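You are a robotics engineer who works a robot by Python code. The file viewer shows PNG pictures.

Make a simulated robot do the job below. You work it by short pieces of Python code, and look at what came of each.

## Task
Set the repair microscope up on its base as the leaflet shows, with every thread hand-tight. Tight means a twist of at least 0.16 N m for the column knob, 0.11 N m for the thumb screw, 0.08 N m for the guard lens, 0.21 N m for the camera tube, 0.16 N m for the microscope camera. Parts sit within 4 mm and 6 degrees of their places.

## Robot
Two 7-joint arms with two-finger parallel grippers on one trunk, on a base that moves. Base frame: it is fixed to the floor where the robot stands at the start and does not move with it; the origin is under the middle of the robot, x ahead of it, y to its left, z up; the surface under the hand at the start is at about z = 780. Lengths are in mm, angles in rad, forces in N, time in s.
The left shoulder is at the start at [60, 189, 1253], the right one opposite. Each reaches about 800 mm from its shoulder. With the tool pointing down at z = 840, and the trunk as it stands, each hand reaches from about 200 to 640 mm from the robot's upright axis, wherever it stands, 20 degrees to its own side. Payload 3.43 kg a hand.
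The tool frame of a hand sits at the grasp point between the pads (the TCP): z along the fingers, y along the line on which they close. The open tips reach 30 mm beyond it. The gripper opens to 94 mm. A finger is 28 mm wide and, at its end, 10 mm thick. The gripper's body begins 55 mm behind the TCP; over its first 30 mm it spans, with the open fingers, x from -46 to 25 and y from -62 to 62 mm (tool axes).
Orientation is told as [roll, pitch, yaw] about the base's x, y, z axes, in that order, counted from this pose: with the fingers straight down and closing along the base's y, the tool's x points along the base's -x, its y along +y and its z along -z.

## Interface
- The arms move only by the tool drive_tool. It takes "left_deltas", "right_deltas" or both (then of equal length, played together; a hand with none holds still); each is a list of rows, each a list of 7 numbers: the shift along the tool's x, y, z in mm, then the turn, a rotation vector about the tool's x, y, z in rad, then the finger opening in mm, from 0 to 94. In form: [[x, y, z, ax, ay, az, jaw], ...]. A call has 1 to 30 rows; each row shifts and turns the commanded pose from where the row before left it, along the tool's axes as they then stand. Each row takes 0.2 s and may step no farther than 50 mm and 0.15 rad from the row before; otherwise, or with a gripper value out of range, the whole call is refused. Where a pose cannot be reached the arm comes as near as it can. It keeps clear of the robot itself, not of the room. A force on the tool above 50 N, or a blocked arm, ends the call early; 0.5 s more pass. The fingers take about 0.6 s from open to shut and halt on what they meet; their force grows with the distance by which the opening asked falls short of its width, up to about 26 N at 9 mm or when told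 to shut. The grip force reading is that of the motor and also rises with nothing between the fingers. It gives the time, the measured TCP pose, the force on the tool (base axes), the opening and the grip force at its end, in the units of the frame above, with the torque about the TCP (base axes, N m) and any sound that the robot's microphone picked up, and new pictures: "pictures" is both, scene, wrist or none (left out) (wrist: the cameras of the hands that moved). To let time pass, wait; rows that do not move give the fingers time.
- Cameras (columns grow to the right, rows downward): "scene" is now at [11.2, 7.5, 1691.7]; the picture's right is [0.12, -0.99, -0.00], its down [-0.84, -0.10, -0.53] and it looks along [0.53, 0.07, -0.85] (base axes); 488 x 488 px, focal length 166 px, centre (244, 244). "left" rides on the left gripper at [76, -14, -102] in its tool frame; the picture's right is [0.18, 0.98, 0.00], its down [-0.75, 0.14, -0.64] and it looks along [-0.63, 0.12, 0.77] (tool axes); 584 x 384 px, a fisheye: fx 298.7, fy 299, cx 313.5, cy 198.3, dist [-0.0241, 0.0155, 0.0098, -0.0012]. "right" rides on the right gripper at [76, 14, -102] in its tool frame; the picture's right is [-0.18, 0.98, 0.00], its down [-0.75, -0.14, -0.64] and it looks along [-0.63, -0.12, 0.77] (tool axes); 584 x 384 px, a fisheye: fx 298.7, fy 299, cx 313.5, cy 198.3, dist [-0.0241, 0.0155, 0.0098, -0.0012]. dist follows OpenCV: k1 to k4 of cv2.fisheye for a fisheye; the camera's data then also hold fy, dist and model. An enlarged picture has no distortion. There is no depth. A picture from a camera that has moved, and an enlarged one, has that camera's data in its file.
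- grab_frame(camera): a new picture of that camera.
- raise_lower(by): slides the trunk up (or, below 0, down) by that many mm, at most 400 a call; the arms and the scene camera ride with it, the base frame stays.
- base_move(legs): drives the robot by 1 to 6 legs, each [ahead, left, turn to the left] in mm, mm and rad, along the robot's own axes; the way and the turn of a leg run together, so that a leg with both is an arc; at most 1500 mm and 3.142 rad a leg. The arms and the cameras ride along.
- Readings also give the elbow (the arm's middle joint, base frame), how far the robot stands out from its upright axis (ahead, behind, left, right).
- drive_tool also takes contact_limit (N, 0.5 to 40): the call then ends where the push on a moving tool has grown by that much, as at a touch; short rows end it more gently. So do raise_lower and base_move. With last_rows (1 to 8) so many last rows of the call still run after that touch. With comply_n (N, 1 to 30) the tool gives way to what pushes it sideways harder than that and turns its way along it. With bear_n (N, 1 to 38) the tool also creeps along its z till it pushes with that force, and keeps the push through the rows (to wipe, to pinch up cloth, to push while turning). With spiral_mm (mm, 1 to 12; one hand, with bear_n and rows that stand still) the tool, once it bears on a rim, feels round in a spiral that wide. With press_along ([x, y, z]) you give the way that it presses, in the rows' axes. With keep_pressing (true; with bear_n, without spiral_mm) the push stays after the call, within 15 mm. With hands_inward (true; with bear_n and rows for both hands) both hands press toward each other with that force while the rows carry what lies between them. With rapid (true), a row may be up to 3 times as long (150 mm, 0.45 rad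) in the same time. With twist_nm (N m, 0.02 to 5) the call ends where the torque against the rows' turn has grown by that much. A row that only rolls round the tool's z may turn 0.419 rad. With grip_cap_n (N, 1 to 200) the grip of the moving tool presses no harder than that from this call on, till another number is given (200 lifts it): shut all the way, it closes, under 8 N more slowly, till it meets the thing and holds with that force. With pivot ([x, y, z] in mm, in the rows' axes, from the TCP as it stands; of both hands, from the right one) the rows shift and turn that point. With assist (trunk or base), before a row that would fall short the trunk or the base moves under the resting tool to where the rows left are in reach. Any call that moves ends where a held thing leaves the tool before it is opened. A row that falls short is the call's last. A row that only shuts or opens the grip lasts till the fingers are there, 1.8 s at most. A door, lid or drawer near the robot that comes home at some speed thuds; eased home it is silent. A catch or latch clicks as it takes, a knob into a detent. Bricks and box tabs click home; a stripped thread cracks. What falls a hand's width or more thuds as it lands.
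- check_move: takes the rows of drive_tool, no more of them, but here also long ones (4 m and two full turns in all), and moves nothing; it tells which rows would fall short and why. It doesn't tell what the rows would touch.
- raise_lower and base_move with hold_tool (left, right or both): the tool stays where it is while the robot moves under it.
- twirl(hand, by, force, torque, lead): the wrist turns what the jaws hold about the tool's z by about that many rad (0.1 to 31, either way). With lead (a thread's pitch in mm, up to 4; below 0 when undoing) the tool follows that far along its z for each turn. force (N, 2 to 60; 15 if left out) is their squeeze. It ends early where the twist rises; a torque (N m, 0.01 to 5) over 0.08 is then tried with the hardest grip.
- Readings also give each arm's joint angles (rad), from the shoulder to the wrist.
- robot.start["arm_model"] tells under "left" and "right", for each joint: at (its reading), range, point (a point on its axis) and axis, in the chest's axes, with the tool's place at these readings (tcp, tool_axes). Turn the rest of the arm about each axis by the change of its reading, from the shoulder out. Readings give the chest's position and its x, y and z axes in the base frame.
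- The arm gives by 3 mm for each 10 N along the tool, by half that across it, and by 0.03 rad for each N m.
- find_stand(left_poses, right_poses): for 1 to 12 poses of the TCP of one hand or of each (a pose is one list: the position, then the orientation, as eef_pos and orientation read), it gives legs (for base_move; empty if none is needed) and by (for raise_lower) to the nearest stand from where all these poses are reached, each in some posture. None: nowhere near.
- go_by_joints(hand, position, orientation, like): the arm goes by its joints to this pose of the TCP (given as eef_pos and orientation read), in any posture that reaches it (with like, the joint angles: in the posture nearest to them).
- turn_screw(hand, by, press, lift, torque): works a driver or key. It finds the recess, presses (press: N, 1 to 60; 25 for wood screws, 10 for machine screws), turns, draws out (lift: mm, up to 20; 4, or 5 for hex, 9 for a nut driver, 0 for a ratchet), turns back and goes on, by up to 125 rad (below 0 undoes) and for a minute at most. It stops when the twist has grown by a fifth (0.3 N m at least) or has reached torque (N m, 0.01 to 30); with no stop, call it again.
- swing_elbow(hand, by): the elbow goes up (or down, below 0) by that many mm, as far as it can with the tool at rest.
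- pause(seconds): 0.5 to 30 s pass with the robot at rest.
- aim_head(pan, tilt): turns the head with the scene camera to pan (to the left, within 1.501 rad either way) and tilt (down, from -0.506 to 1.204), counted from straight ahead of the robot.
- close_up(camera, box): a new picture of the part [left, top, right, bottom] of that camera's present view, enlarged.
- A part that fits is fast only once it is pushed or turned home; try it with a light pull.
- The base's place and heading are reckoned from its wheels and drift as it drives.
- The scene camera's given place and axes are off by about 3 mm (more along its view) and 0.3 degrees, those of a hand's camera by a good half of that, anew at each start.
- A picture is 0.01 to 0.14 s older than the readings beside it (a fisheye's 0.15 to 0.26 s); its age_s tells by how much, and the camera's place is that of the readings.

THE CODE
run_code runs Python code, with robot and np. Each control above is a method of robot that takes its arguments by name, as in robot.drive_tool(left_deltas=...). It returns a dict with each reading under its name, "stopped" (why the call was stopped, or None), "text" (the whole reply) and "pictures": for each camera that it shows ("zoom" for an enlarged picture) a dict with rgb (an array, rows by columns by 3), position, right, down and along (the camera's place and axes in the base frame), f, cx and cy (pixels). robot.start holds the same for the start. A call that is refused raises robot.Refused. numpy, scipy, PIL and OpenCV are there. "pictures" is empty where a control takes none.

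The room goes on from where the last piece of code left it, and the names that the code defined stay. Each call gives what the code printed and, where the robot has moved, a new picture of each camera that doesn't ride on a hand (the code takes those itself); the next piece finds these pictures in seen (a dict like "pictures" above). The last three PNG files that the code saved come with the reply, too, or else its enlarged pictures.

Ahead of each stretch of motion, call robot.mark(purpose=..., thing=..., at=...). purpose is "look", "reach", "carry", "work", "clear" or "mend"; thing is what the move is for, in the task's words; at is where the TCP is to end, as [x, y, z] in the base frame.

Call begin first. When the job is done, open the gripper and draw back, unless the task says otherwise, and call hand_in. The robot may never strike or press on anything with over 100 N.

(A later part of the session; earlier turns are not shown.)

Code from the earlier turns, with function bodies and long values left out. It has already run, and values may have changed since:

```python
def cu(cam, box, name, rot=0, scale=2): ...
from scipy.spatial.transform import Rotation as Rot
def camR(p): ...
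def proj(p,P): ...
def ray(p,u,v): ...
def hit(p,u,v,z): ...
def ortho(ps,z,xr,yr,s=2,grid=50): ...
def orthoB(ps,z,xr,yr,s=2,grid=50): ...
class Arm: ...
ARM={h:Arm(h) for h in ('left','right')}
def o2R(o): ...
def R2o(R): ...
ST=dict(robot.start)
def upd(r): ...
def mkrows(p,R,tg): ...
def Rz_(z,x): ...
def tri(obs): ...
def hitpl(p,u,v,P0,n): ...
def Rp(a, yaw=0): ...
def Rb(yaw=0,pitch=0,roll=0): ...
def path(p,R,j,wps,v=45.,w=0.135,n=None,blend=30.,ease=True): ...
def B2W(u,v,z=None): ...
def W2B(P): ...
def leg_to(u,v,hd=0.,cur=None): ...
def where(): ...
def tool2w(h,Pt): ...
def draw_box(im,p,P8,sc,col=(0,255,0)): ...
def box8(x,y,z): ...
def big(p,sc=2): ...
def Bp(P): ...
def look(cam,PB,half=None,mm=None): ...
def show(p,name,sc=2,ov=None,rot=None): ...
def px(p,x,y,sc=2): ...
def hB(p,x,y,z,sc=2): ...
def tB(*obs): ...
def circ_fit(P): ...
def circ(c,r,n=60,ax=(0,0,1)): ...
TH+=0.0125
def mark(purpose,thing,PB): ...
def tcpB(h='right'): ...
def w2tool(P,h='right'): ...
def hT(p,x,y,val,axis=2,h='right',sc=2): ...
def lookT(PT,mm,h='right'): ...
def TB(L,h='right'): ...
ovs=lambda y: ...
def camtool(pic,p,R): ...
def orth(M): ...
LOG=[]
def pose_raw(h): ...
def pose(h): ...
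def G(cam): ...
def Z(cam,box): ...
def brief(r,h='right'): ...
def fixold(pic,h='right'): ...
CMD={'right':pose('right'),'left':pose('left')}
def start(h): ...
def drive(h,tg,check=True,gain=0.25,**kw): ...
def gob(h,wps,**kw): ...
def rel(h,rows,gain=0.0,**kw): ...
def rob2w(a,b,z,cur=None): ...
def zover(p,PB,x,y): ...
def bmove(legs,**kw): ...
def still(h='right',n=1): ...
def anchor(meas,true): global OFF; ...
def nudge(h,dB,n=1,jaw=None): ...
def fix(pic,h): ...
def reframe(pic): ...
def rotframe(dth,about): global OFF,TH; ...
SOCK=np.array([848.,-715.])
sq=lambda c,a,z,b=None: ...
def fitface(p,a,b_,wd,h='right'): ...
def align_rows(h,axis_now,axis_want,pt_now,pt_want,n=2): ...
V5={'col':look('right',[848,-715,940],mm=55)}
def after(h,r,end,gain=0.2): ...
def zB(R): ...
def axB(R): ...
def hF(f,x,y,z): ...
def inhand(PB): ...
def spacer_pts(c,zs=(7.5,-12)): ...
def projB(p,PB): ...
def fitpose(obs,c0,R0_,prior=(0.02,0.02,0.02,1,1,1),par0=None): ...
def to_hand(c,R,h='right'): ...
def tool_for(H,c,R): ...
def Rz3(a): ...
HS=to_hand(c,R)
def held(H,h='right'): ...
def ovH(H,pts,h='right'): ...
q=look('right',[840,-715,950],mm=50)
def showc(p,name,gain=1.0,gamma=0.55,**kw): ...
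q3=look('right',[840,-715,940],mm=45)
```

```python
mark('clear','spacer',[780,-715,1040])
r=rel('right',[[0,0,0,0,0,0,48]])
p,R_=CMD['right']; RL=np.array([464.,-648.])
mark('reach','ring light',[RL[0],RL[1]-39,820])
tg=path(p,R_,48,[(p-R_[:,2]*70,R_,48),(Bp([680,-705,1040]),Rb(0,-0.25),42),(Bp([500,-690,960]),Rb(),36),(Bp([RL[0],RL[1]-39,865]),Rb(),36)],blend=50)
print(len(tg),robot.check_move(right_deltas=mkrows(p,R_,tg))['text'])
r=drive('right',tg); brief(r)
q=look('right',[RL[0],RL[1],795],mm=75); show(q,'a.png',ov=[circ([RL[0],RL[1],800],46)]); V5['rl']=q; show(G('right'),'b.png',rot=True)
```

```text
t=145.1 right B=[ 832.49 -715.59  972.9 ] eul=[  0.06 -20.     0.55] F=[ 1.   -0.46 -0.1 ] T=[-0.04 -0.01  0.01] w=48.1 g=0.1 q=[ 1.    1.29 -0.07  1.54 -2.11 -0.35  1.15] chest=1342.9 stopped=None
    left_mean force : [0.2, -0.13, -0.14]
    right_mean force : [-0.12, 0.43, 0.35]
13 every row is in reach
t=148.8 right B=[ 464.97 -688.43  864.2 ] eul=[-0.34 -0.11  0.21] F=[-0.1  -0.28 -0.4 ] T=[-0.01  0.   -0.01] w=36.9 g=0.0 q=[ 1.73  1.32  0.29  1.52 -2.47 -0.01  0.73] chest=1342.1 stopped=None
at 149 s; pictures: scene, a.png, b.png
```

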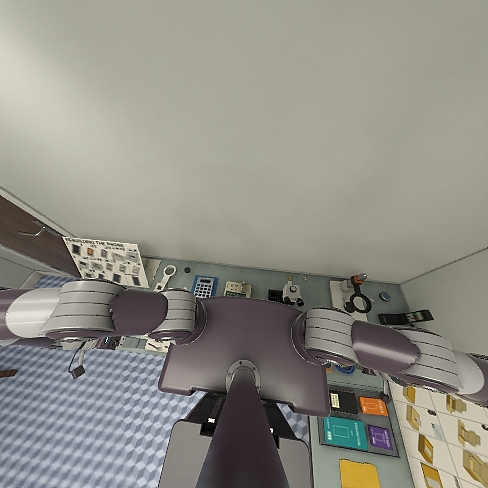

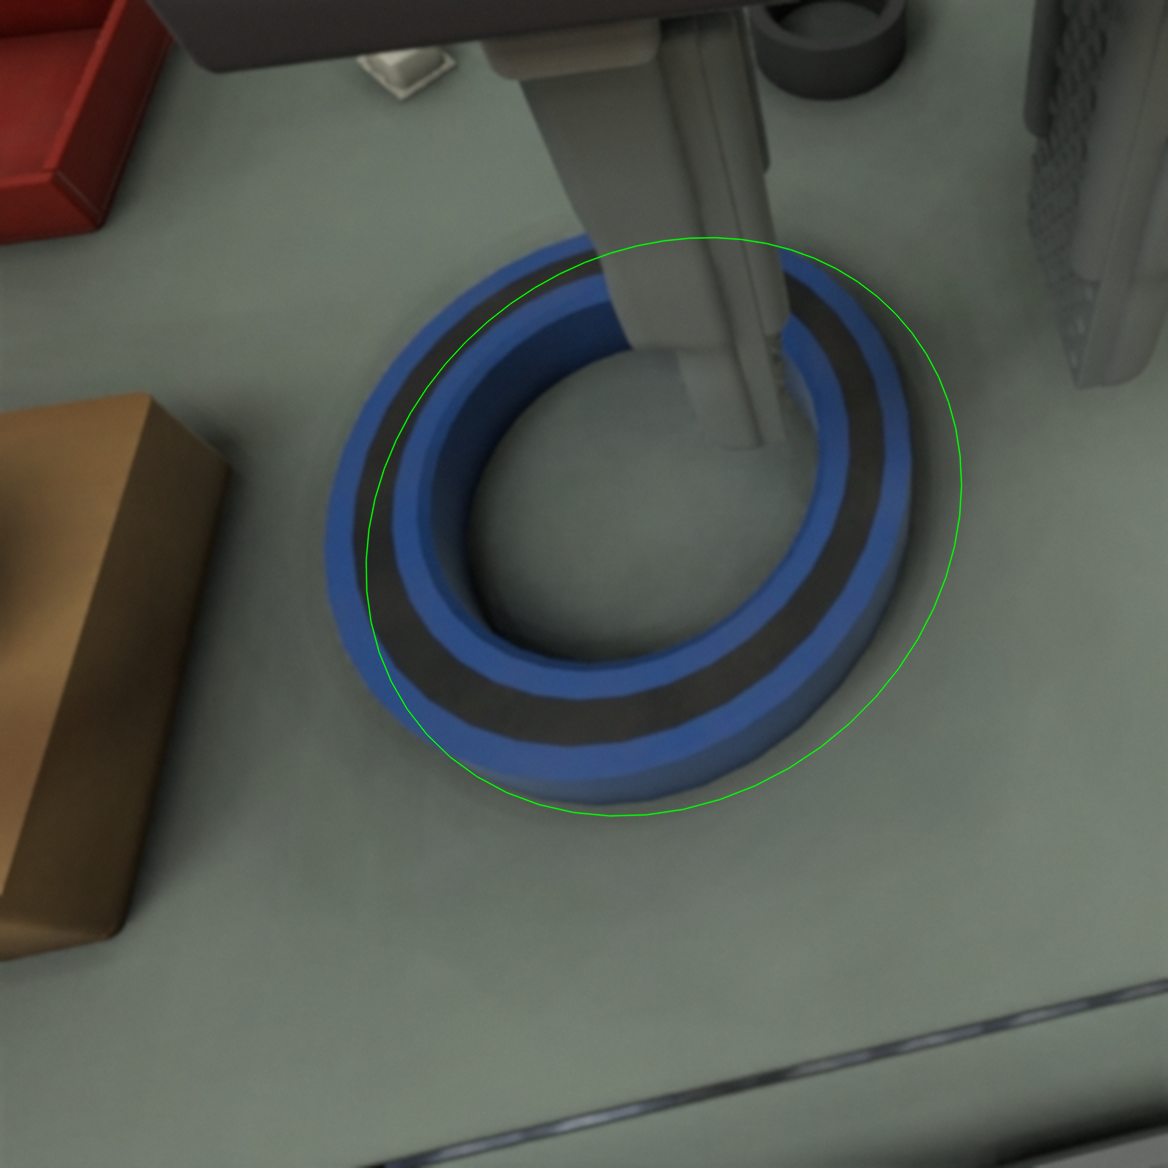

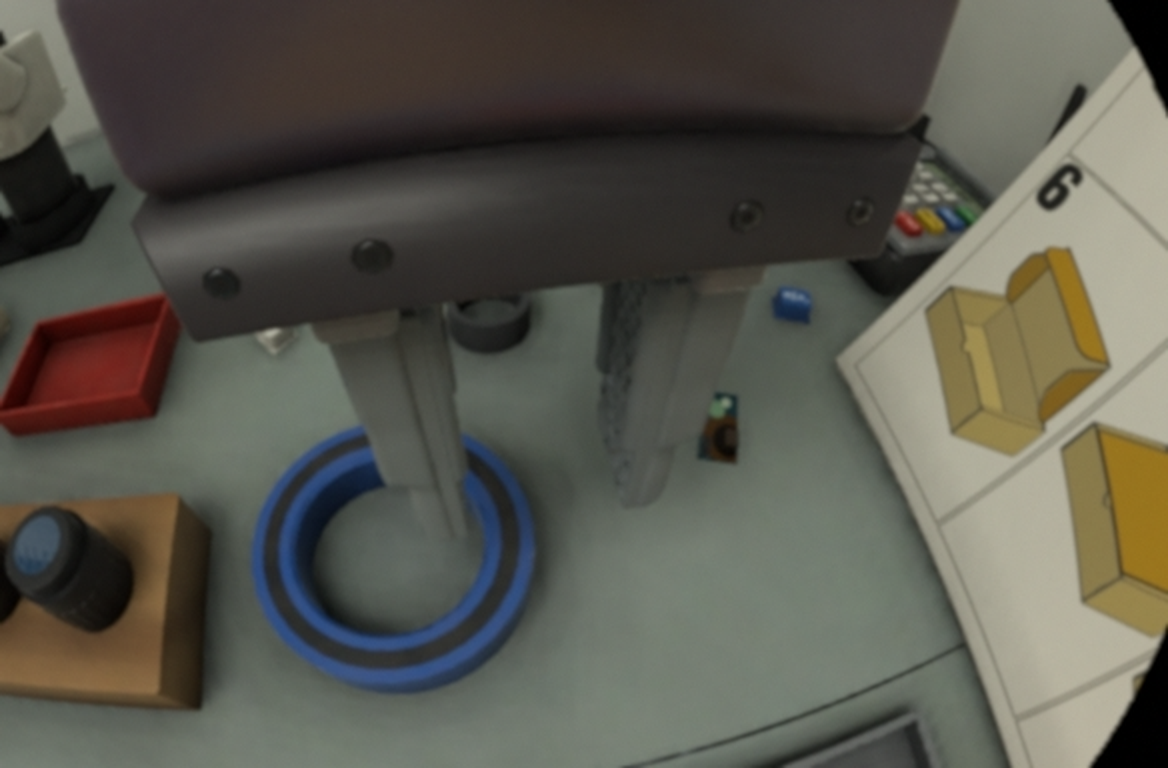

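```python
q=V5['rl']
top=((325,540),(375,390),(480,285),(585,234),(790,251),(880,335),(910,440),(880,582),(760,715),(580,779),(420,740))
print('inner bottom',circ_fit([hB(q,*a,780.5) for a in ((470,520),(500,422),(560,372),(630,349),(497,628))]))
print('outer bottom',[hB(q,*a,780.5) for a in ((600,804),(720,778),(830,695))])
for z in (796,798,800,802):
    c_,r_,e_=circ_fit([hB(q,*a,z) for a in top]); print(z,c_,r_,e_,[np.linalg.norm(hB(q,*a,780.5)[:2]-c_) for a in ((600,804),(720,778),(830,695))],circ_fit([hB(q,*a,z-1.5) for a in ((432,520),(470,400),(600,303),(820,460),(760,595),(600,661))]))
p,R_=CMD['right']
tg=path(p,R_,36,[(Bp([466,-678,820]),Rb(),0),(Bp([470,-680,900]),Rb(),0),(Bp([600,-740,980]),Rb(),0),(Bp([733,-753,975]),Rb(),0),(Bp([733,-753,945]),Rb(),0)],blend=5)
print(len(tg),robot.check_move(right_deltas=mkrows(p,R_,tg))['text'])
V5['eyep']=look('right',[457,-540,830],mm=55); V5['cup2']=look('right',[575,-690,790],mm=45); show(V5['eyep'],'a.png'); show(V5['cup2'],'b.png')
```

```text
inner bottom (array([ 471.67, -637.94]), np.float64(28.58140249644558), np.float64(1.1022821479596878))
outer bottom [array([ 424.34, -632.87,  780.5 ]), array([ 424.51, -650.49,  780.5 ]), array([ 432.79, -668.1 ,  780.5 ])]
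796 [ 470.94 -640.25] 46.691656331635286 0.39723946657486664 [np.float64(47.17951517360921), np.float64(47.54020706235306), np.float64(47.22963795501217)] (array([ 470.94, -640.69]), np.float64(31.545177766649765), np.float64(0.4630762532731012))
798 [ 469.97 -640.65] 46.14607427859364 0.3925978080621917 [np.float64(46.29465325356321), np.float64(46.51525533098713), np.float64(46.21858883201311)] (array([ 469.98, -641.08]), np.float64(31.179781272653564), np.float64(0.457712313323853))
800 [ 469.01 -641.05] 45.60049222556176 0.38795614956039515 [np.float64(45.41642254126239), np.float64(45.49104217547147), np.float64(45.20890901815693)] (array([ 469.03, -641.47]), np.float64(30.81438477866721), np.float64(0.45234837336519007))
802 [ 468.05 -641.44] 45.05491017252709 0.38331449105513826 [np.float64(44.54521525094893), np.float64(44.46761863021383), np.float64(44.20069235124359)] (array([ 468.07, -641.86]), np.float64(30.448988284661443), np.float64(0.4469844334208446))
12 every row is in reach
at 149 s; pictures: scene, a.png, b.png
```

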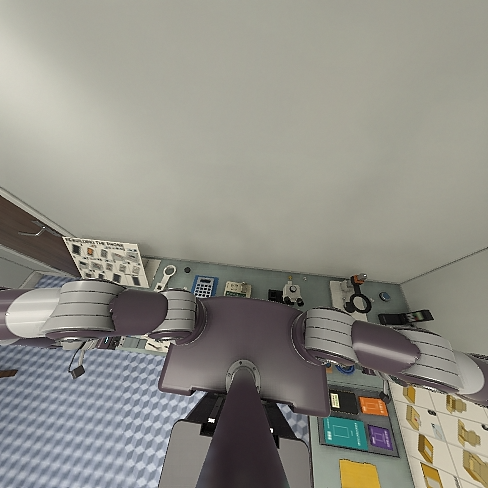

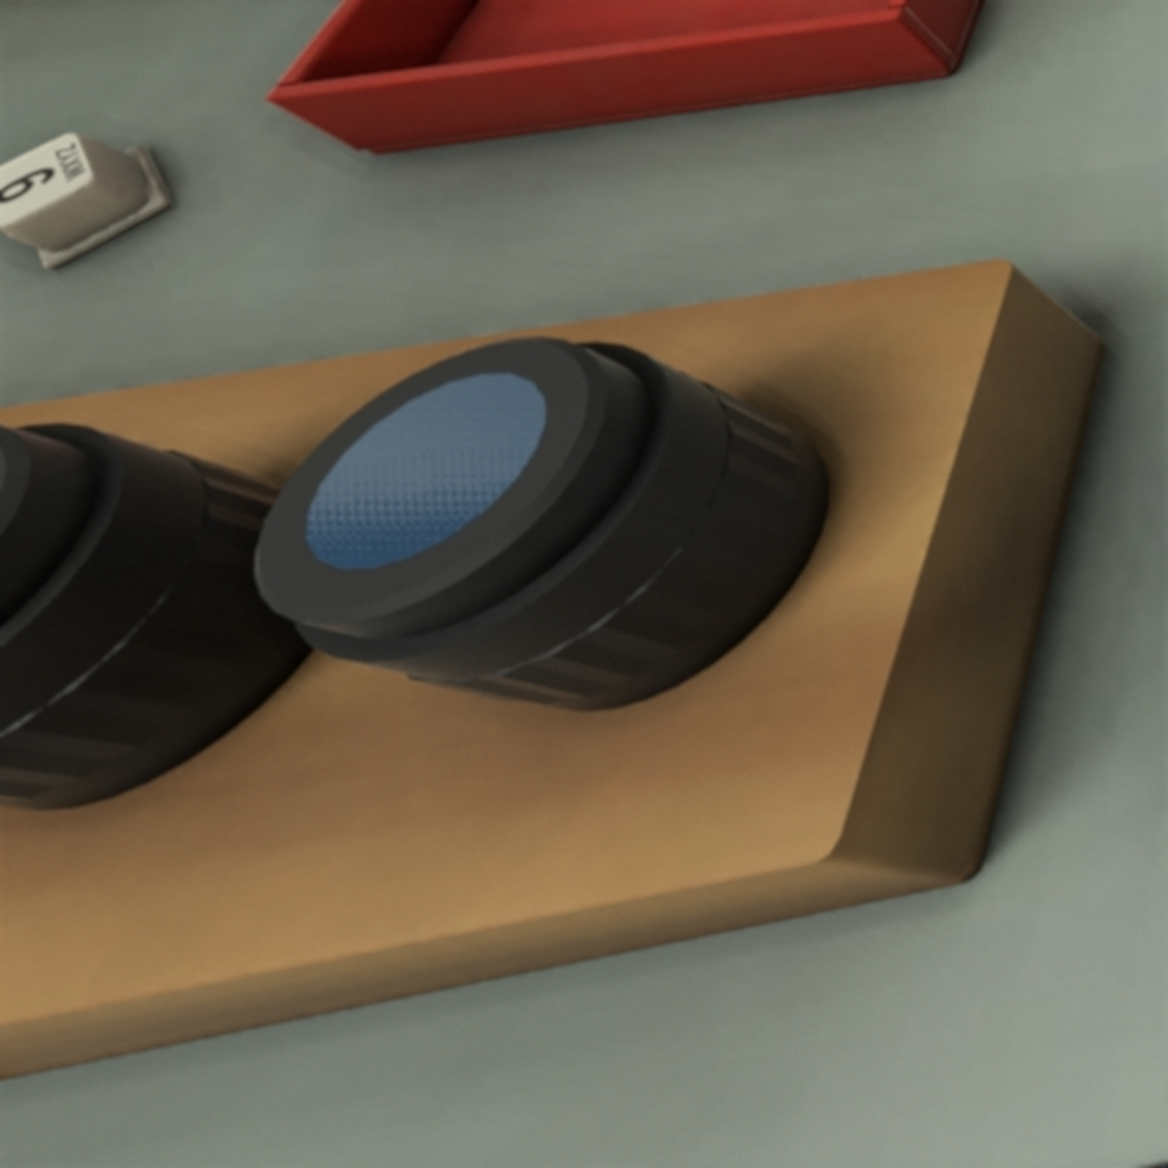

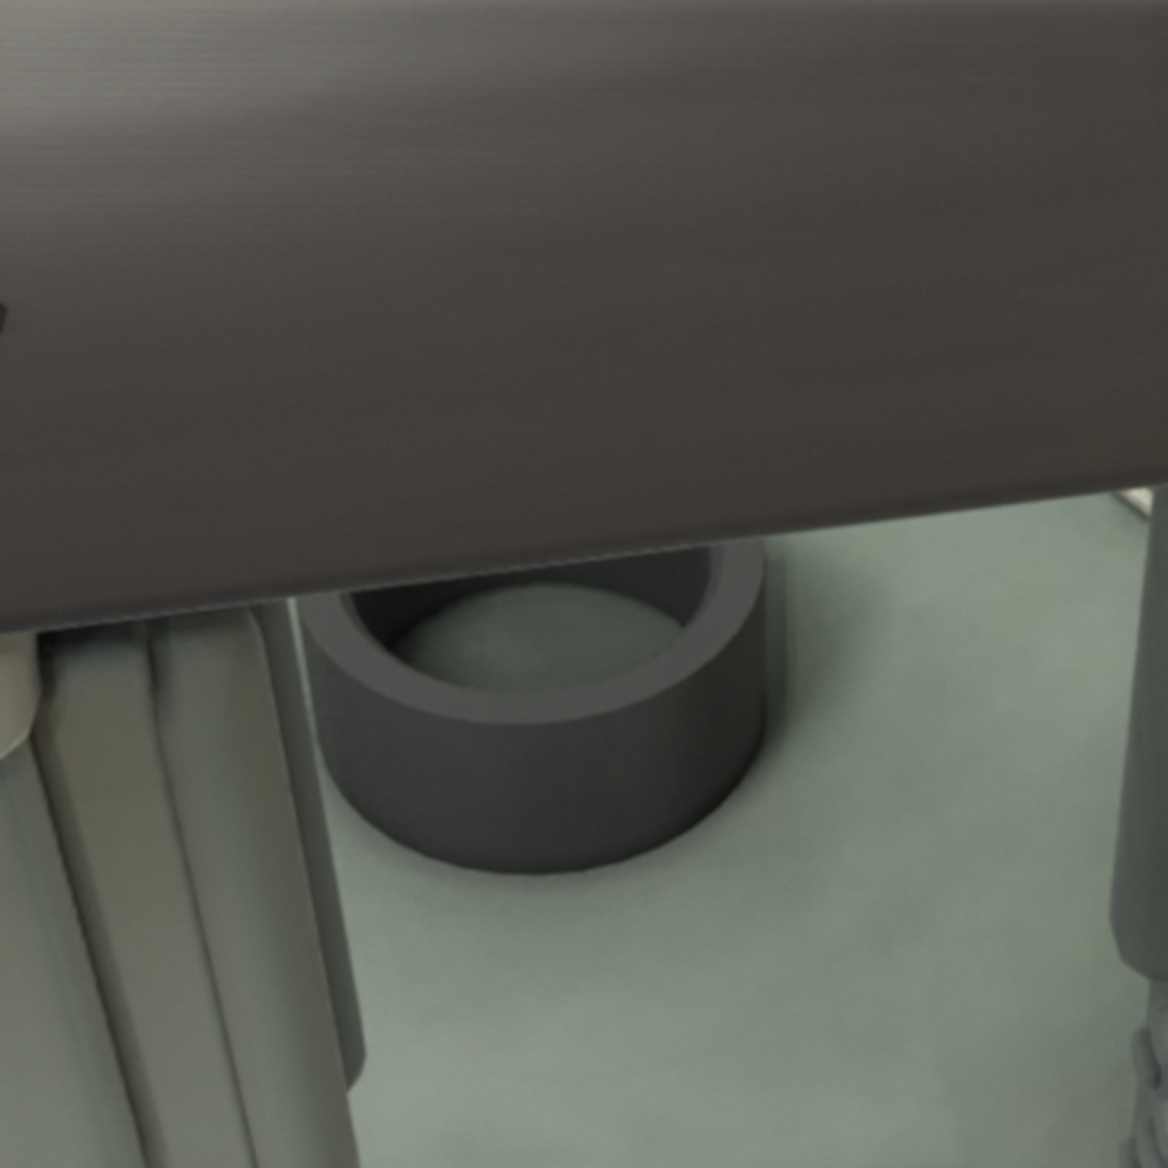

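```python
RL=np.array([469.6,-640.8])
r=gob('right',[([RL[0],RL[1]-36.8,840],Rb(),32),([RL[0],RL[1]-36.8,819],Rb(),30)],n=6)
r=rel('right',[[0,0,0,0,0,0,0]]); assert 13<r['right_width']<22
zg=tcpB()[2]; mark('carry','ring light',[733,-752,943])
r=gob('right',[([RL[0]+3,RL[1]-38,900],Rb(),0),([600,-735,985],Rb(),0),([733,-751.8,985],Rb(),0),([733,-751.8,965],Rb(),0)],blend=40,v=40)
zb=zg-780.5; print(zb)
q=look('right',[733,-715,915],mm=62); showc(q,'a.png',ov=[TB(circ([0,36.8,zb-18.2],46)),circ([733,-715,911],49.3)]); print(tcpB())
```

```text
t=150.5 right B=[ 472.35 -679.27  818.9 ] eul=[-0.23 -0.11  0.21] F=[-0.29 -0.53 -0.5 ] T=[-0.01  0.01  0.02] w=29.9 g=0.0 q=[ 1.72  1.42  0.39  1.33 -2.43 -0.    0.7 ] chest=1342.1 stopped=None
t=151.1 right B=[ 472.54 -679.02  819.  ] eul=[-0.11 -0.23  0.21] F=[ 0.53 -0.61  1.6 ] T=[ 0.12 -0.03  0.01] w=15.9 g=26.0 q=[ 1.72  1.43  0.38  1.33 -2.43 -0.01  0.7 ] chest=1342.1 stopped=None
    left_mean force : [-0.12, 0.01, 0.17]
    right_mean force : [-0.59, 0.48, 0.74]
t=156.1 right B=[ 641.69 -738.51  981.9 ] eul=[-0.8  -3.27  0.09] F=[-0.12  0.26 -0.9 ] T=[-0.   -0.01  0.03] w=16.2 g=25.9 q=[ 1.3   1.36 -0.23  1.78 -2.88 -0.2   1.58] chest=1376.2 stopped=stopped in row 12 (right hand): the arm was blocked; the commanded pose is now the measured one
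    stops so far : 1
38.52582230533778
[ 641.18 -738.76  982.95]
at 156 s; pictures: scene, a.png
```

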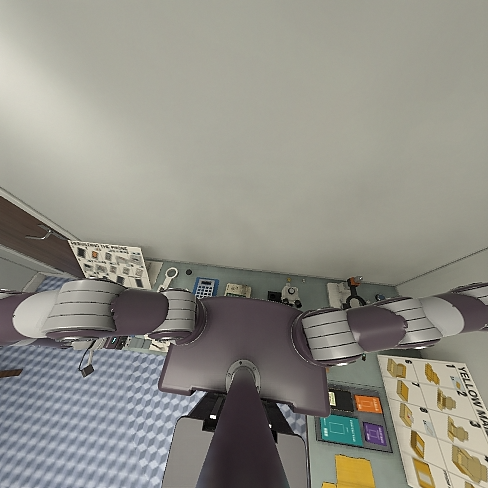

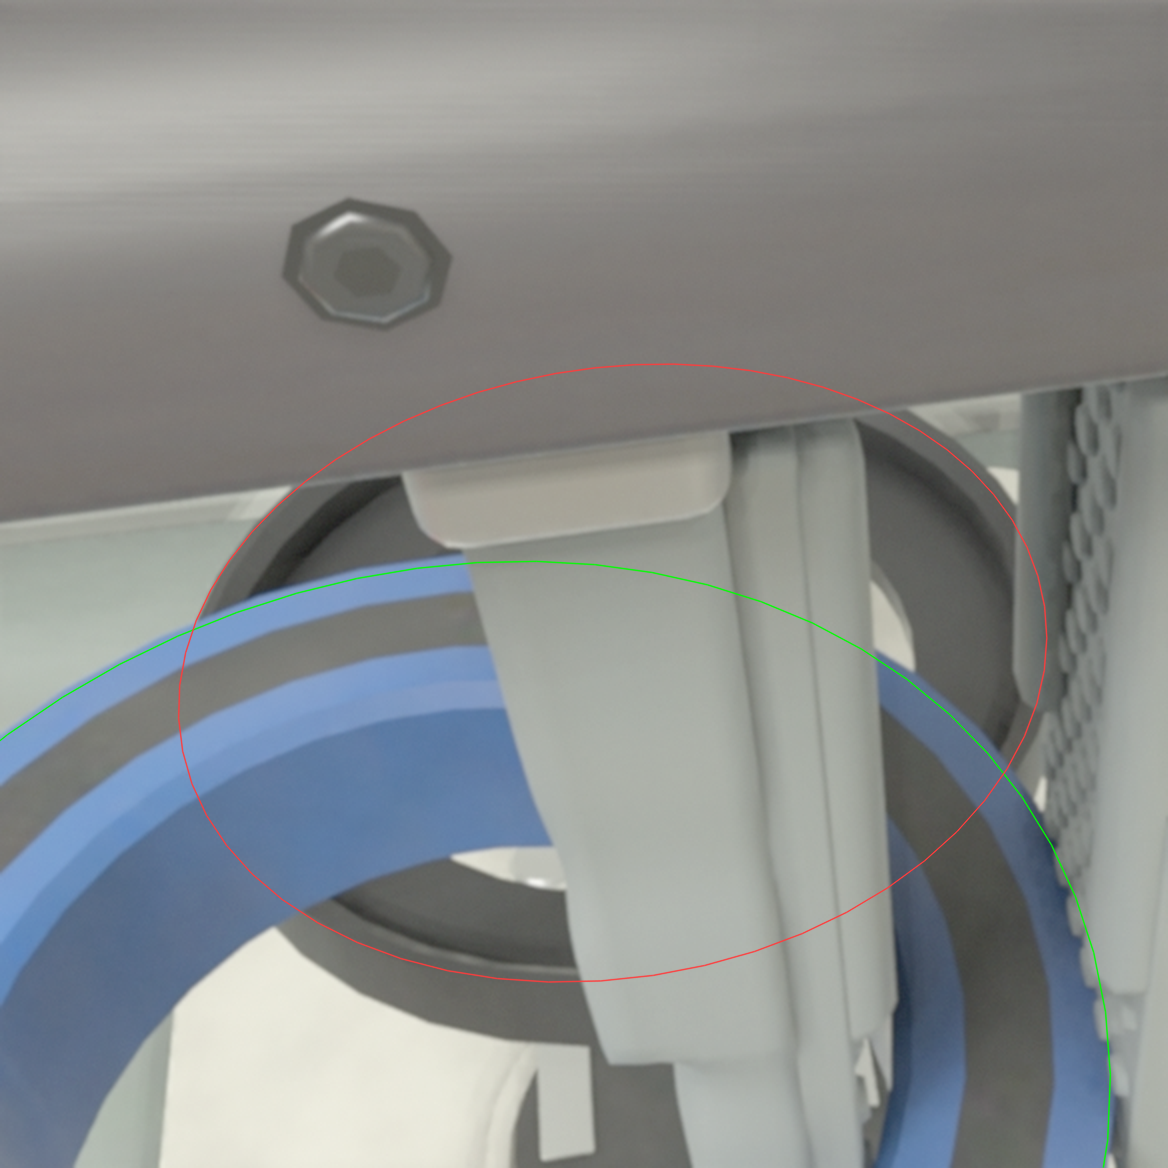

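```python
def ikW(h,PB,R,q0,chest=None):
    Rc=Rot.from_euler('z',ST['robot x, y, heading'][2]).as_matrix(); ch=np.array(ST['chest position']) if chest is None else chest
    return ARM[h].ik(Rc.T@(Bp(PB)-ch),Rc.T@R,q0)
def fkB(h,q):
    Rc=Rot.from_euler('z',ST['robot x, y, heading'][2]).as_matrix(); ch=np.array(ST['chest position'])
    p,R,pts,_=ARM[h].fk(np.array(q),True); return W2B(Rc@p+ch),axB(Rc@R),W2B(pts@Rc.T+ch)
q0=np.array(ST['right_joint angles']); T=[715,-751,1000]
q1,e=ikW('right',T,Rb(),[1.1,1.0,0.4,1.3,0,0.4,-1.1]); print(q1,e)
for s in np.linspace(0,1,9):
    p,R,_=fkB('right',q0+(q1-q0)*s); print(p,np.degrees(R2o(R)))
```

```text
[ 1.12  1.09  0.37  1.22 -0.    0.45 -1.13] 0.0037377587714449525
[ 639.31 -738.53  983.5 ] [-0.94 -3.33 -0.19]
[ 660.54 -766.59  987.74] [-7.52 -6.23  0.41]
[ 670.8  -792.39  993.54] [-13.73  -6.07   0.54]
[ 672.21 -810.85  998.99] [-18.11  -3.56  -0.19]
[ 669.05 -818.5  1002.49] [-19.69   0.14  -1.55]
[ 666.84 -814.12 1003.24] [-18.12   3.7   -2.76]
[ 671.17 -798.9  1001.7 ] [-13.59   5.7   -2.99]
[ 686.46 -776.23  999.66] [-7.01  4.79 -1.94]
[ 715. -751. 1000.] [-0. -0. -0.]
at 156 s; pictures: none, as the robot has not moved
```

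```python
def gbj(h,PB,R,like):
    r=upd(robot.go_by_joints(hand=h,position=[float(x) for x in Bp(PB)],orientation=[float(x) for x in R2o(R)],like=[float(x) for x in like]))
    after(h,r,(Bp(PB),R),0.5); brief(r,h); return r
mark('mend','ring light (unwind the wrist)',T)
r=gbj('right',T,Rb(),q1)
mark('carry','ring light',[733,-752,943])
r=gob('right',[([733,-751.8,980],Rb(),0),([733,-751.8,962],Rb(),0)],n=5)
q=look('right',[733,-715,915],mm=62); showc(q,'a.png',ov=[TB(circ([0,36.8,zb-18.2],46)),circ([733,-715,911],49.3)]); print(tcpB())
```

```text
Traceback (most recent call last):
  File "code92", line 6, in <module>
    r=gbj('right',T,Rb(),q1)
  File "code92", line 3, in gbj
    r=upd(robot.go_by_joints(hand=h,position=[float(x) for x in Bp(PB)],orientation=[float(x) for x in R2o(R)],like=[float(x) for x in like]))
          ~~~~~~~~~~~~~~~~~~^^^^^^^^^^^^^^^^^^^^^^^^^^^^^^^^^^^^^^^^^^^^^^^^^^^^^^^^^^^^^^^^^^^^^^^^^^^^^^^^^^^^^^^^^^^^^^^^^^^^^^^^^^^^^^^^^
Refused: it found no way there; nothing moved
at 156 s; pictures: scene
```

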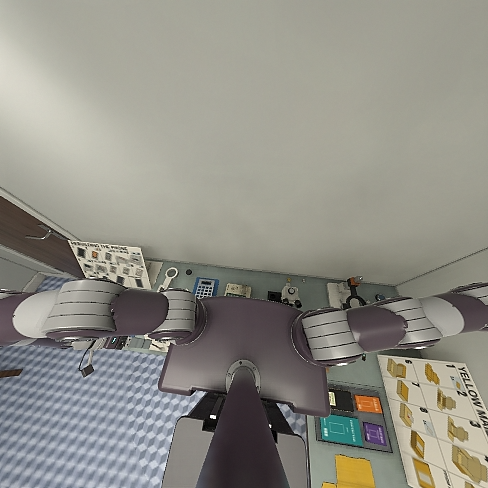

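```python
def arm_side(h='right'):
    "unit vectors (bench): radial, sideways of the arm's plane"
    j=ST[h+'_joint angles'][0]; a=ST['robot x, y, heading'][2]-TH+(j if h=='left' else -j); return np.array([np.cos(a),np.sin(a),0]),np.array([-np.sin(a),np.cos(a),0])
def simq(h,tg,q0=None):
    q=np.array(ST[h+'_joint angles']) if q0 is None else np.array(q0); out=[]
    for p,R,j in tg:
        q,e=ikW(h,W2B(p),R,q); out.append(np.r_[q,e])
    return np.array(out)
p,R_=CMD['right']
def lean(dx,dy,yaw=0):
    "tool pointing down and toward (dx,dy) rad in bench axes"
    return Rot.from_rotvec(Rot.from_euler('z',TH).apply([dy,-dx,0])).as_matrix()@Rb(yaw)
tg=path(p,R_,0,[(Bp([655,-745,990]),lean(0.2,0.06),0),(Bp([690,-765,995]),lean(0.14,-0.0),0),(Bp([725,-770,995]),lean(0.12,0.06),0),(Bp([733,-751.8,985]),Rb(),0)],v=12,w=0.05)
print(simq('right',tg)); print(robot.check_move(right_deltas=mkrows(p,R_,tg))['text'])
```

```text
[[ 1.3   1.37 -0.23  1.77 -2.8  -0.22  1.5   0.01]
 [ 1.32  1.38 -0.24  1.75 -2.67 -0.27  1.36  0.03]
 [ 1.33  1.39 -0.25  1.73 -2.58 -0.32  1.27  0.02]
 [ 1.33  1.4  -0.26  1.7  -2.54 -0.37  1.23  0.  ]
 [ 1.31  1.4  -0.26  1.69 -2.59 -0.36  1.31  0.  ]
 [ 1.28  1.4  -0.26  1.67 -2.66 -0.35  1.4   0.  ]
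 [ 1.25  1.41 -0.27  1.65 -2.72 -0.35  1.49  0.  ]
 [ 1.23  1.42 -0.28  1.6  -2.78 -0.38  1.58  0.  ]
 [ 1.21  1.44 -0.29  1.55 -2.83 -0.44  1.64  0.  ]
 [ 1.19  1.42 -0.22  1.47 -2.84 -0.48  1.68  1.09]
 [ 1.17  1.5  -0.37  1.58 -2.84 -0.45  1.7   8.05]
 [ 1.15  1.49 -0.37  1.64 -2.84 -0.38  1.71 16.  ]
 [ 1.13  1.48 -0.37  1.68 -2.84 -0.32  1.72 21.77]
 [ 1.13  1.48 -0.37  1.7  -2.84 -0.3   1.72 24.46]]
right hand would fall short: row 11, 12, 13 (row 11: joint 5 at its end (1 is at the shoulder); short by 6.0 mm and 0.035 rad; another posture of the arm reaches the last pose; with assist the robot looks for a place from which the rows are in reach)
at 156 s; pictures: scene
```

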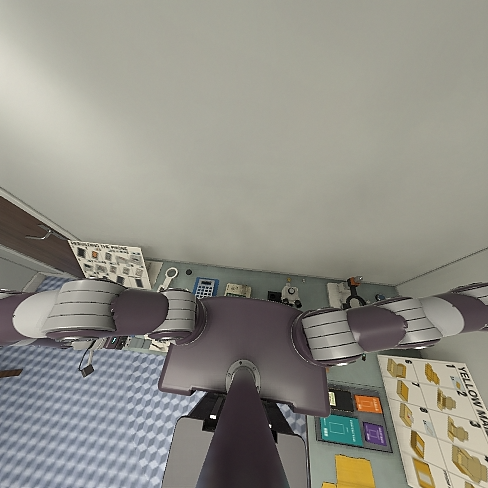

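```python
def leanRS(PB,out,side,yaw=0,h='right'):
    "lean given in the arm's plane: outward, and to the left of it"
    x,y,hh=ST['robot x, y, heading']; sh=W2B(rob2w(58,-188 if h=='right' else 189,0)); d=np.array(PB[:2])-sh[:2]; d/=np.linalg.norm(d); s=np.array([-d[1],d[0]])
    v=out*d+side*s; return lean(v[0],v[1],yaw)
W=[([650,-745,992],0.08,0.14),([660,-755,1000],0.24,0.12),([668,-760,1003],0.30,0.0),([700,-758,1000],0.12,0.0),([733,-751.8,985],0,0)]
tg=path(p,R_,0,[(Bp(a),leanRS(a,b,c),0) for a,b,c in W],v=20,w=0.05)
print(simq('right',tg)); print(robot.check_move(right_deltas=mkrows(p,R_,tg))['text'])
```

```text
[[ 1.3   1.36 -0.23  1.78 -2.78 -0.2   1.47  0.  ]
 [ 1.32  1.36 -0.23  1.79 -2.54 -0.2   1.23  0.02]
 [ 1.32  1.35 -0.23  1.81 -2.32 -0.19  1.    0.05]
 [ 1.32  1.34 -0.24  1.84 -2.   -0.15  0.69  0.03]
 [ 1.31  1.35 -0.27  1.89 -1.54 -0.14  0.24  0.08]
 [ 1.3   1.38 -0.36  1.95 -1.07 -0.15 -0.23  0.04]
 [ 1.28  1.42 -0.43  2.   -0.7  -0.13 -0.58  0.03]
 [ 1.25  1.42 -0.43  2.01 -0.26 -0.14 -0.99  0.01]
 [ 1.22  1.42 -0.43  2.    0.03 -0.13 -1.26  0.07]
 [ 1.2   1.42 -0.43  1.95  0.12 -0.04 -1.33  0.11]
 [ 1.18  1.37 -0.32  1.85 -0.11  0.05 -1.08  0.13]
 [ 1.17  1.38 -0.32  1.79 -0.03  0.14 -1.15  0.06]
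 [ 1.14  1.41 -0.33  1.73 -0.01  0.23 -1.14  0.  ]
 [ 1.12  1.45 -0.34  1.66 -0.01  0.32 -1.11  0.  ]
 [ 1.1   1.48 -0.35  1.6  -0.01  0.39 -1.1   0.  ]
 [ 1.09  1.5  -0.35  1.57 -0.    0.43 -1.09  0.11]]
every row is in reach
at 156 s; pictures: scene
```

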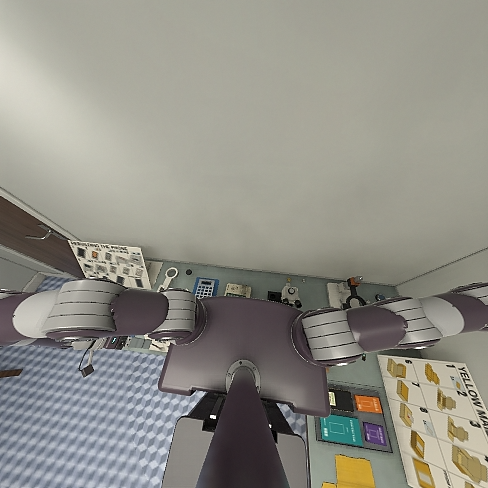

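```python
mark('mend','ring light (unwind the wrist on the way)',[733,-751.8,965])
tg=path(p,R_,0,[(Bp(a),leanRS(a,b,c),0) for a,b,c in W+[([733,-751.8,963],0,0)]],v=20,w=0.05,blend=12)
r=drive('right',tg); brief(r)
q=look('right',[733,-715,915],mm=62); showc(q,'a.png',ov=[TB(circ([0,36.8,zb-18.2],46)),circ([733,-715,911],49.3)]); print(tcpB())
```

```text
t=160.2 right B=[ 733.33 -751.13  963.1 ] eul=[-0.06 -0.17 -0.08] F=[-0.03 -0.09 -1.1 ] T=[-0.03 -0.02 -0.01] w=16.3 g=26.0 q=[ 1.09  1.6  -0.43  1.56  0.01  0.41 -1.1 ] chest=1376.2 stopped=None
    stops so far : 1
[ 732.8  -751.46  963.05]
at 160 s; pictures: scene, a.png
```

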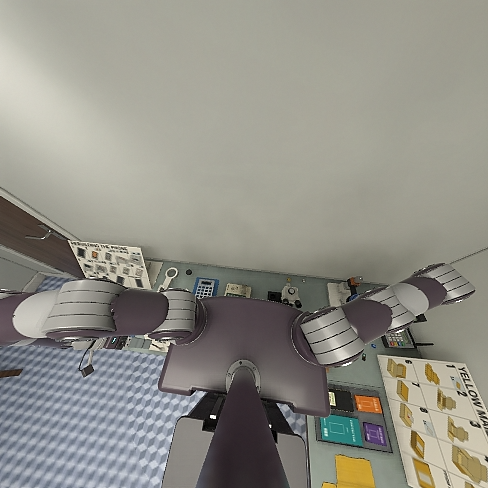

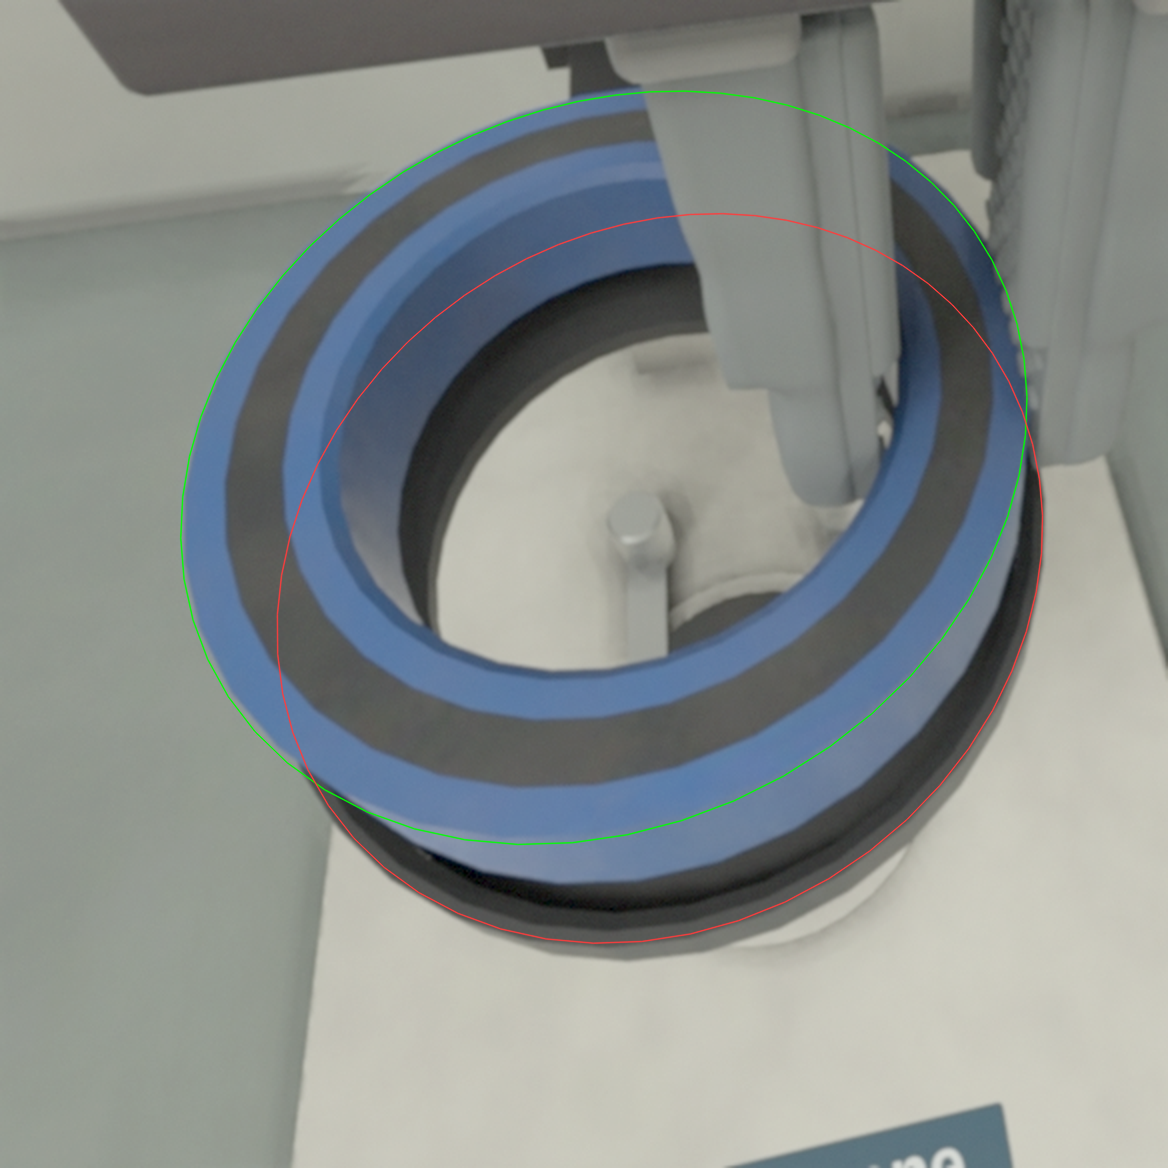

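```python
mark('carry','ring light',[733,-752,943])
r=rel('right',nudge('right',[-0.3,-0.2,-9],2)+nudge('right',[0,0,-18],9),contact_limit=4); print(tcpB(),tcpB()[2]-zb)
q=look('right',[733,-715,915],mm=62); showc(q,'a.png',ov=[TB(circ([0,36.8,zb-18.2],46)),circ([733,-715,911],49.3)]); print(tcpB())
```

```text
t=162.8 right B=[ 734.49 -750.26  942.2 ] eul=[-0.06 -0.17 -0.08] F=[ 0.22  0.03 -0.7 ] T=[-0.01 -0.02 -0.01] w=16.3 g=26.7 q=[ 1.09  1.65 -0.41  1.5   0.01  0.4  -1.1 ] chest=1376.2 stopped=stopped in row 10 (right hand): the force on the tool changed by as much as was asked; the commanded pose now lies on the row's line, as far along as the tool got
    stops so far : 1
[ 733.49 -750.68  943.23] 904.707499217985
[ 733.49 -750.68  943.23]
at 163 s; pictures: scene, a.png
```

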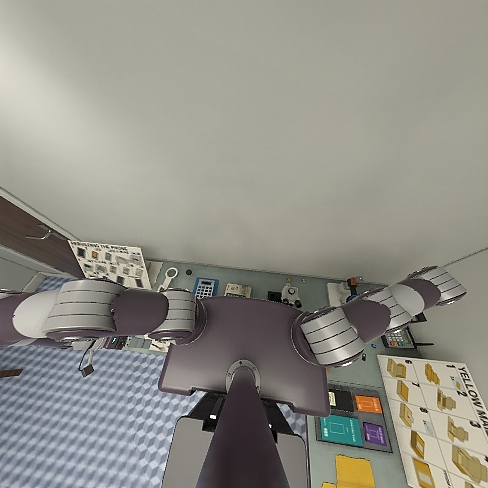

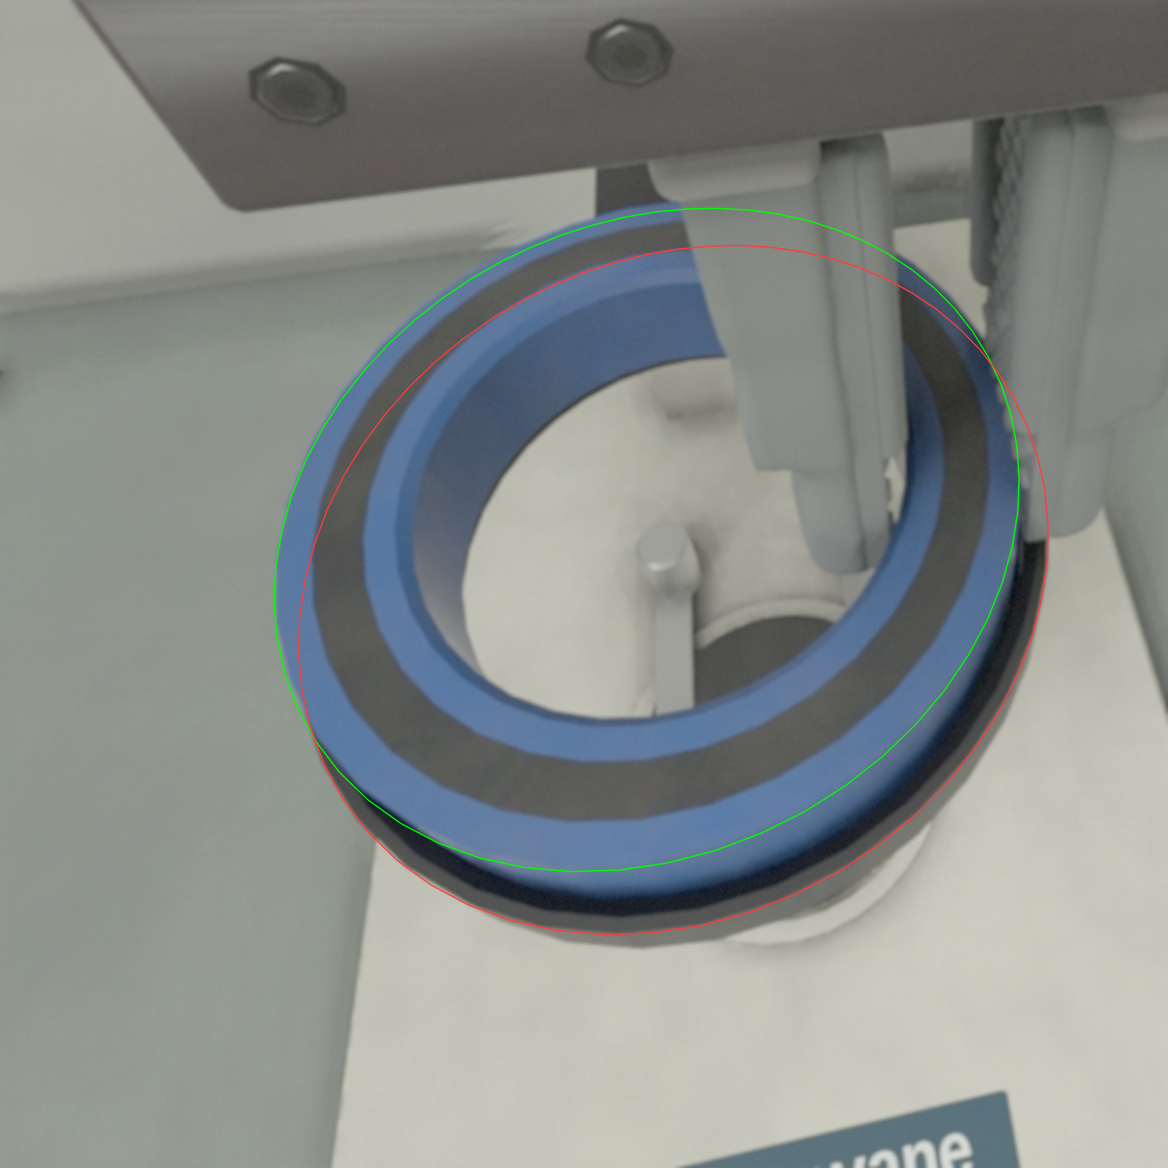

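```python
mark('clear','ring light',[725,-740,1050])
r=rel('right',[[0,0,0,0,0,0,27]])
r=gob('right',[([733,-751,990],Rb(),30),([715,-700,1060],Rb(0.1),40)])
q=look('right',[770,-715,930],mm=100); showc(q,'a.png',ov=[circ([733,-715,922.7],46),sq(SOCK,17.8,951),sq(SOCK,12,988.2)]); V5['asm']=q
fa=look('scene',[770,370,800],half=26); show(fa,'b.png')
```

```text
t=163.4 right B=[ 734.43 -749.82  942.1 ] eul=[-0.06 -0.17 -0.08] F=[ 0.24 -0.51  0.2 ] T=[-0.05  0.03 -0.02] w=27.2 g=0.1 q=[ 1.09  1.65 -0.41  1.5   0.01  0.4  -1.1 ] chest=1376.2 stopped=None
    left_mean force : [0.09, -0.11, 0.15]
    right_mean force : [0.36, 0.02, -0.23]
    stops so far : 1
t=165.2 right B=[ 714.3  -699.73 1061.1 ] eul=[0.06 0.17 5.88] F=[ 0.16 -0.16  0.7 ] T=[ 0.02 -0.03 -0.01] w=40.4 g=0.4 q=[ 1.07  1.22 -0.38  2.   -0.01  0.31 -1.17] chest=1376.2 stopped=None
    stops so far : 1
at 165 s; pictures: scene, a.png, b.png
```

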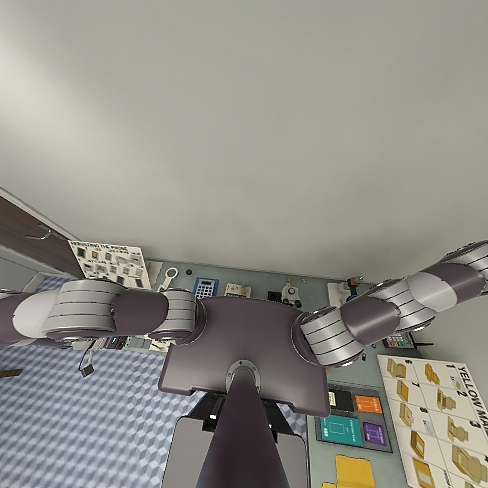

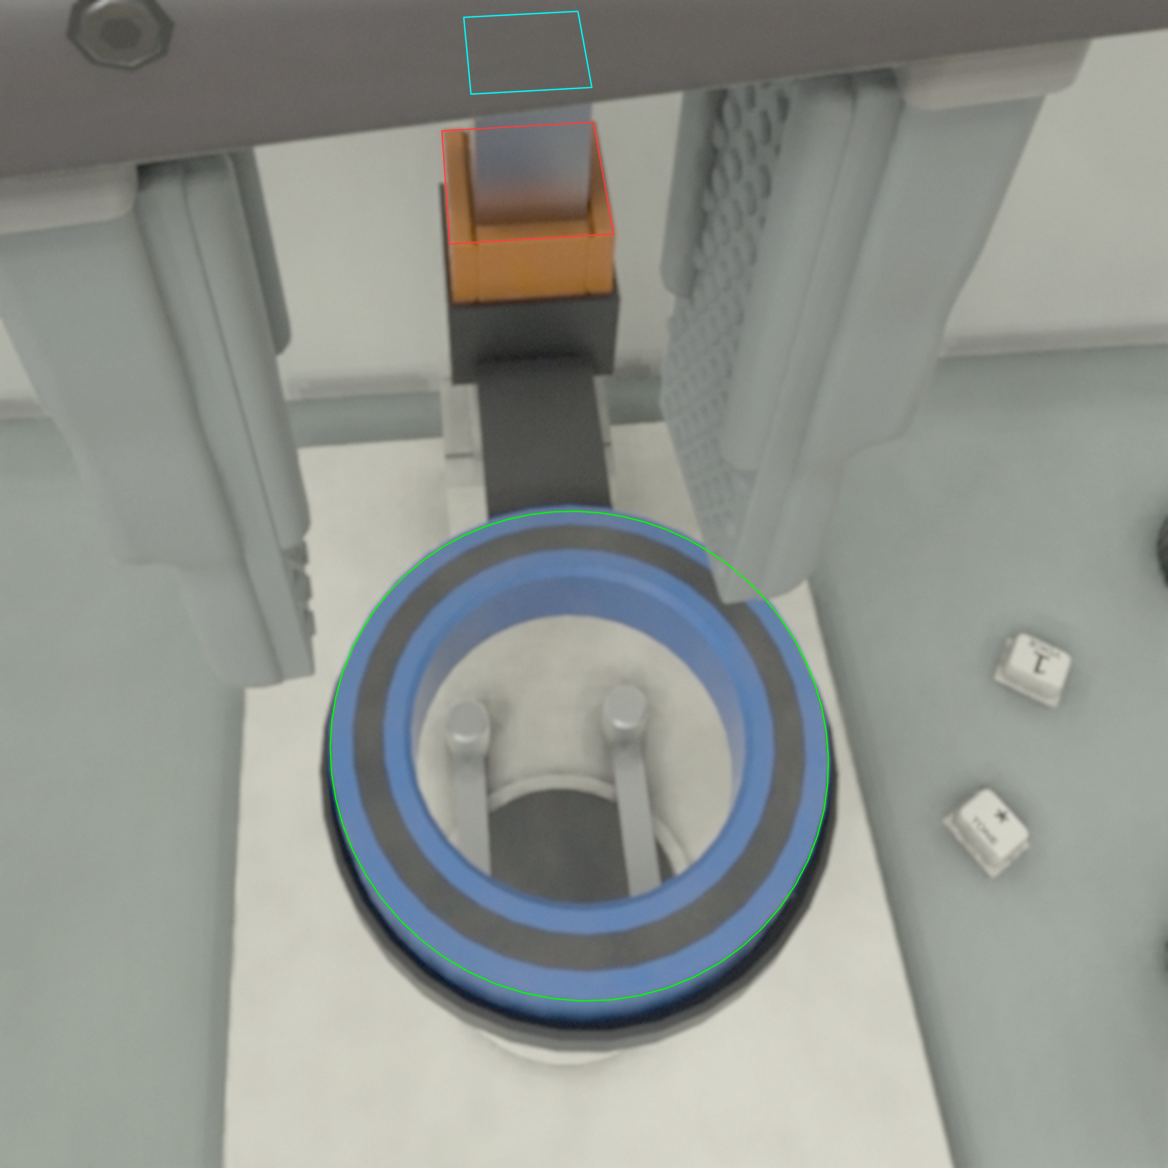

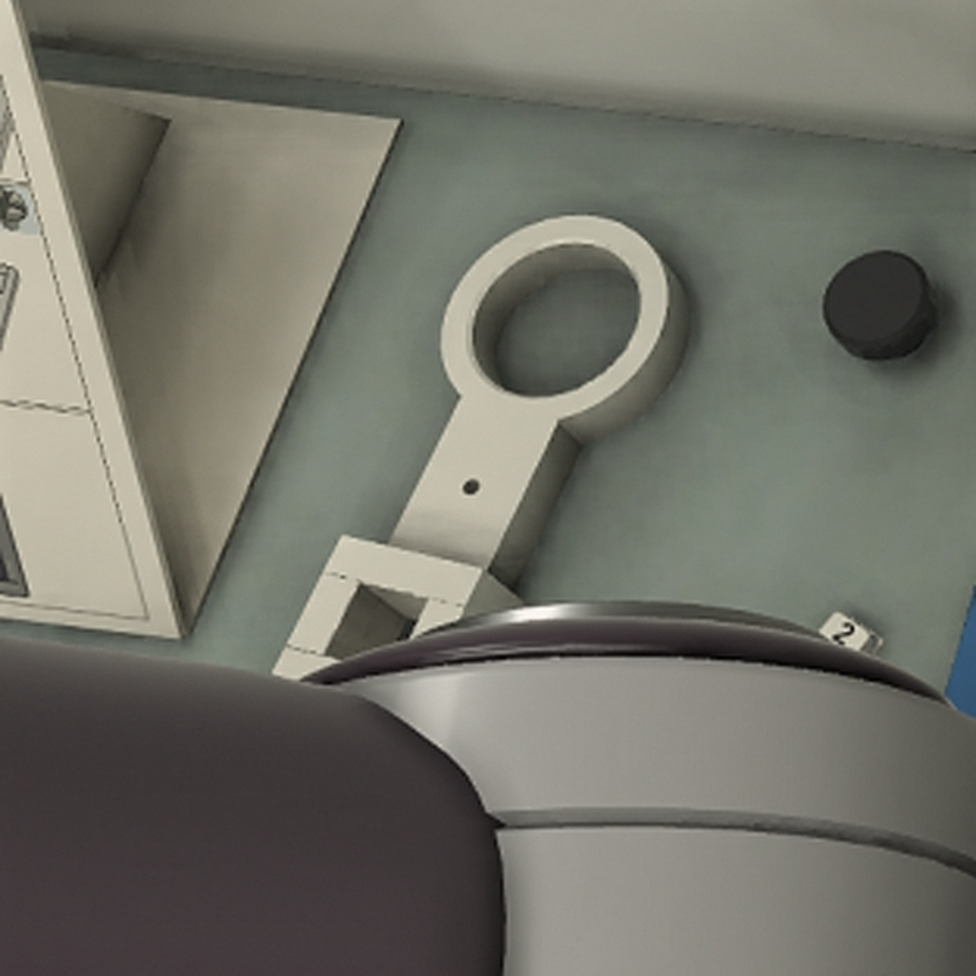

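```python
print(hB(fa,343,535,821),hB(fa,483,569,821),hB(fa,557,308,803),hB(fa,471,487,803))
mark('reach','focus arm',[715,370,825])
r=gob('right',[([765,-480,1085],Rb(1.0),50),([775,-250,1085],Rb(2.1),60),([738,-32,1075],Rb(3.07),66)],blend=80)
bmove([leg_to(440,250)])
print(tcpB()); f=G('right'); show(f,'a.png',rot=False)
q=look('right',[740,368,805],mm=90); show(q,'b.png',rot=False)
```

```text
[745.5  403.41 821.  ] [739.88 353.89 821.  ] [836.62 370.58 803.  ] [771.3  377.01 803.  ]
t=171.4 right B=[ 736.98  -31.56 1074.6 ] eul=[  0.06   0.11 176.06] F=[ 0.57 -0.2  -0.1 ] T=[-0.02  0.03  0.02] w=65.2 g=0.1 q=[-0.97  1.03 -0.21  2.08 -0.    0.24 -2.11] chest=1367.6 stopped=None
    stops so far : 1
t 174.7 stopped None robot at [440.67 249.07] heading -0.31
[ 710.48  369.36 1073.86]
at 175 s; pictures: scene, a.png, b.png
```

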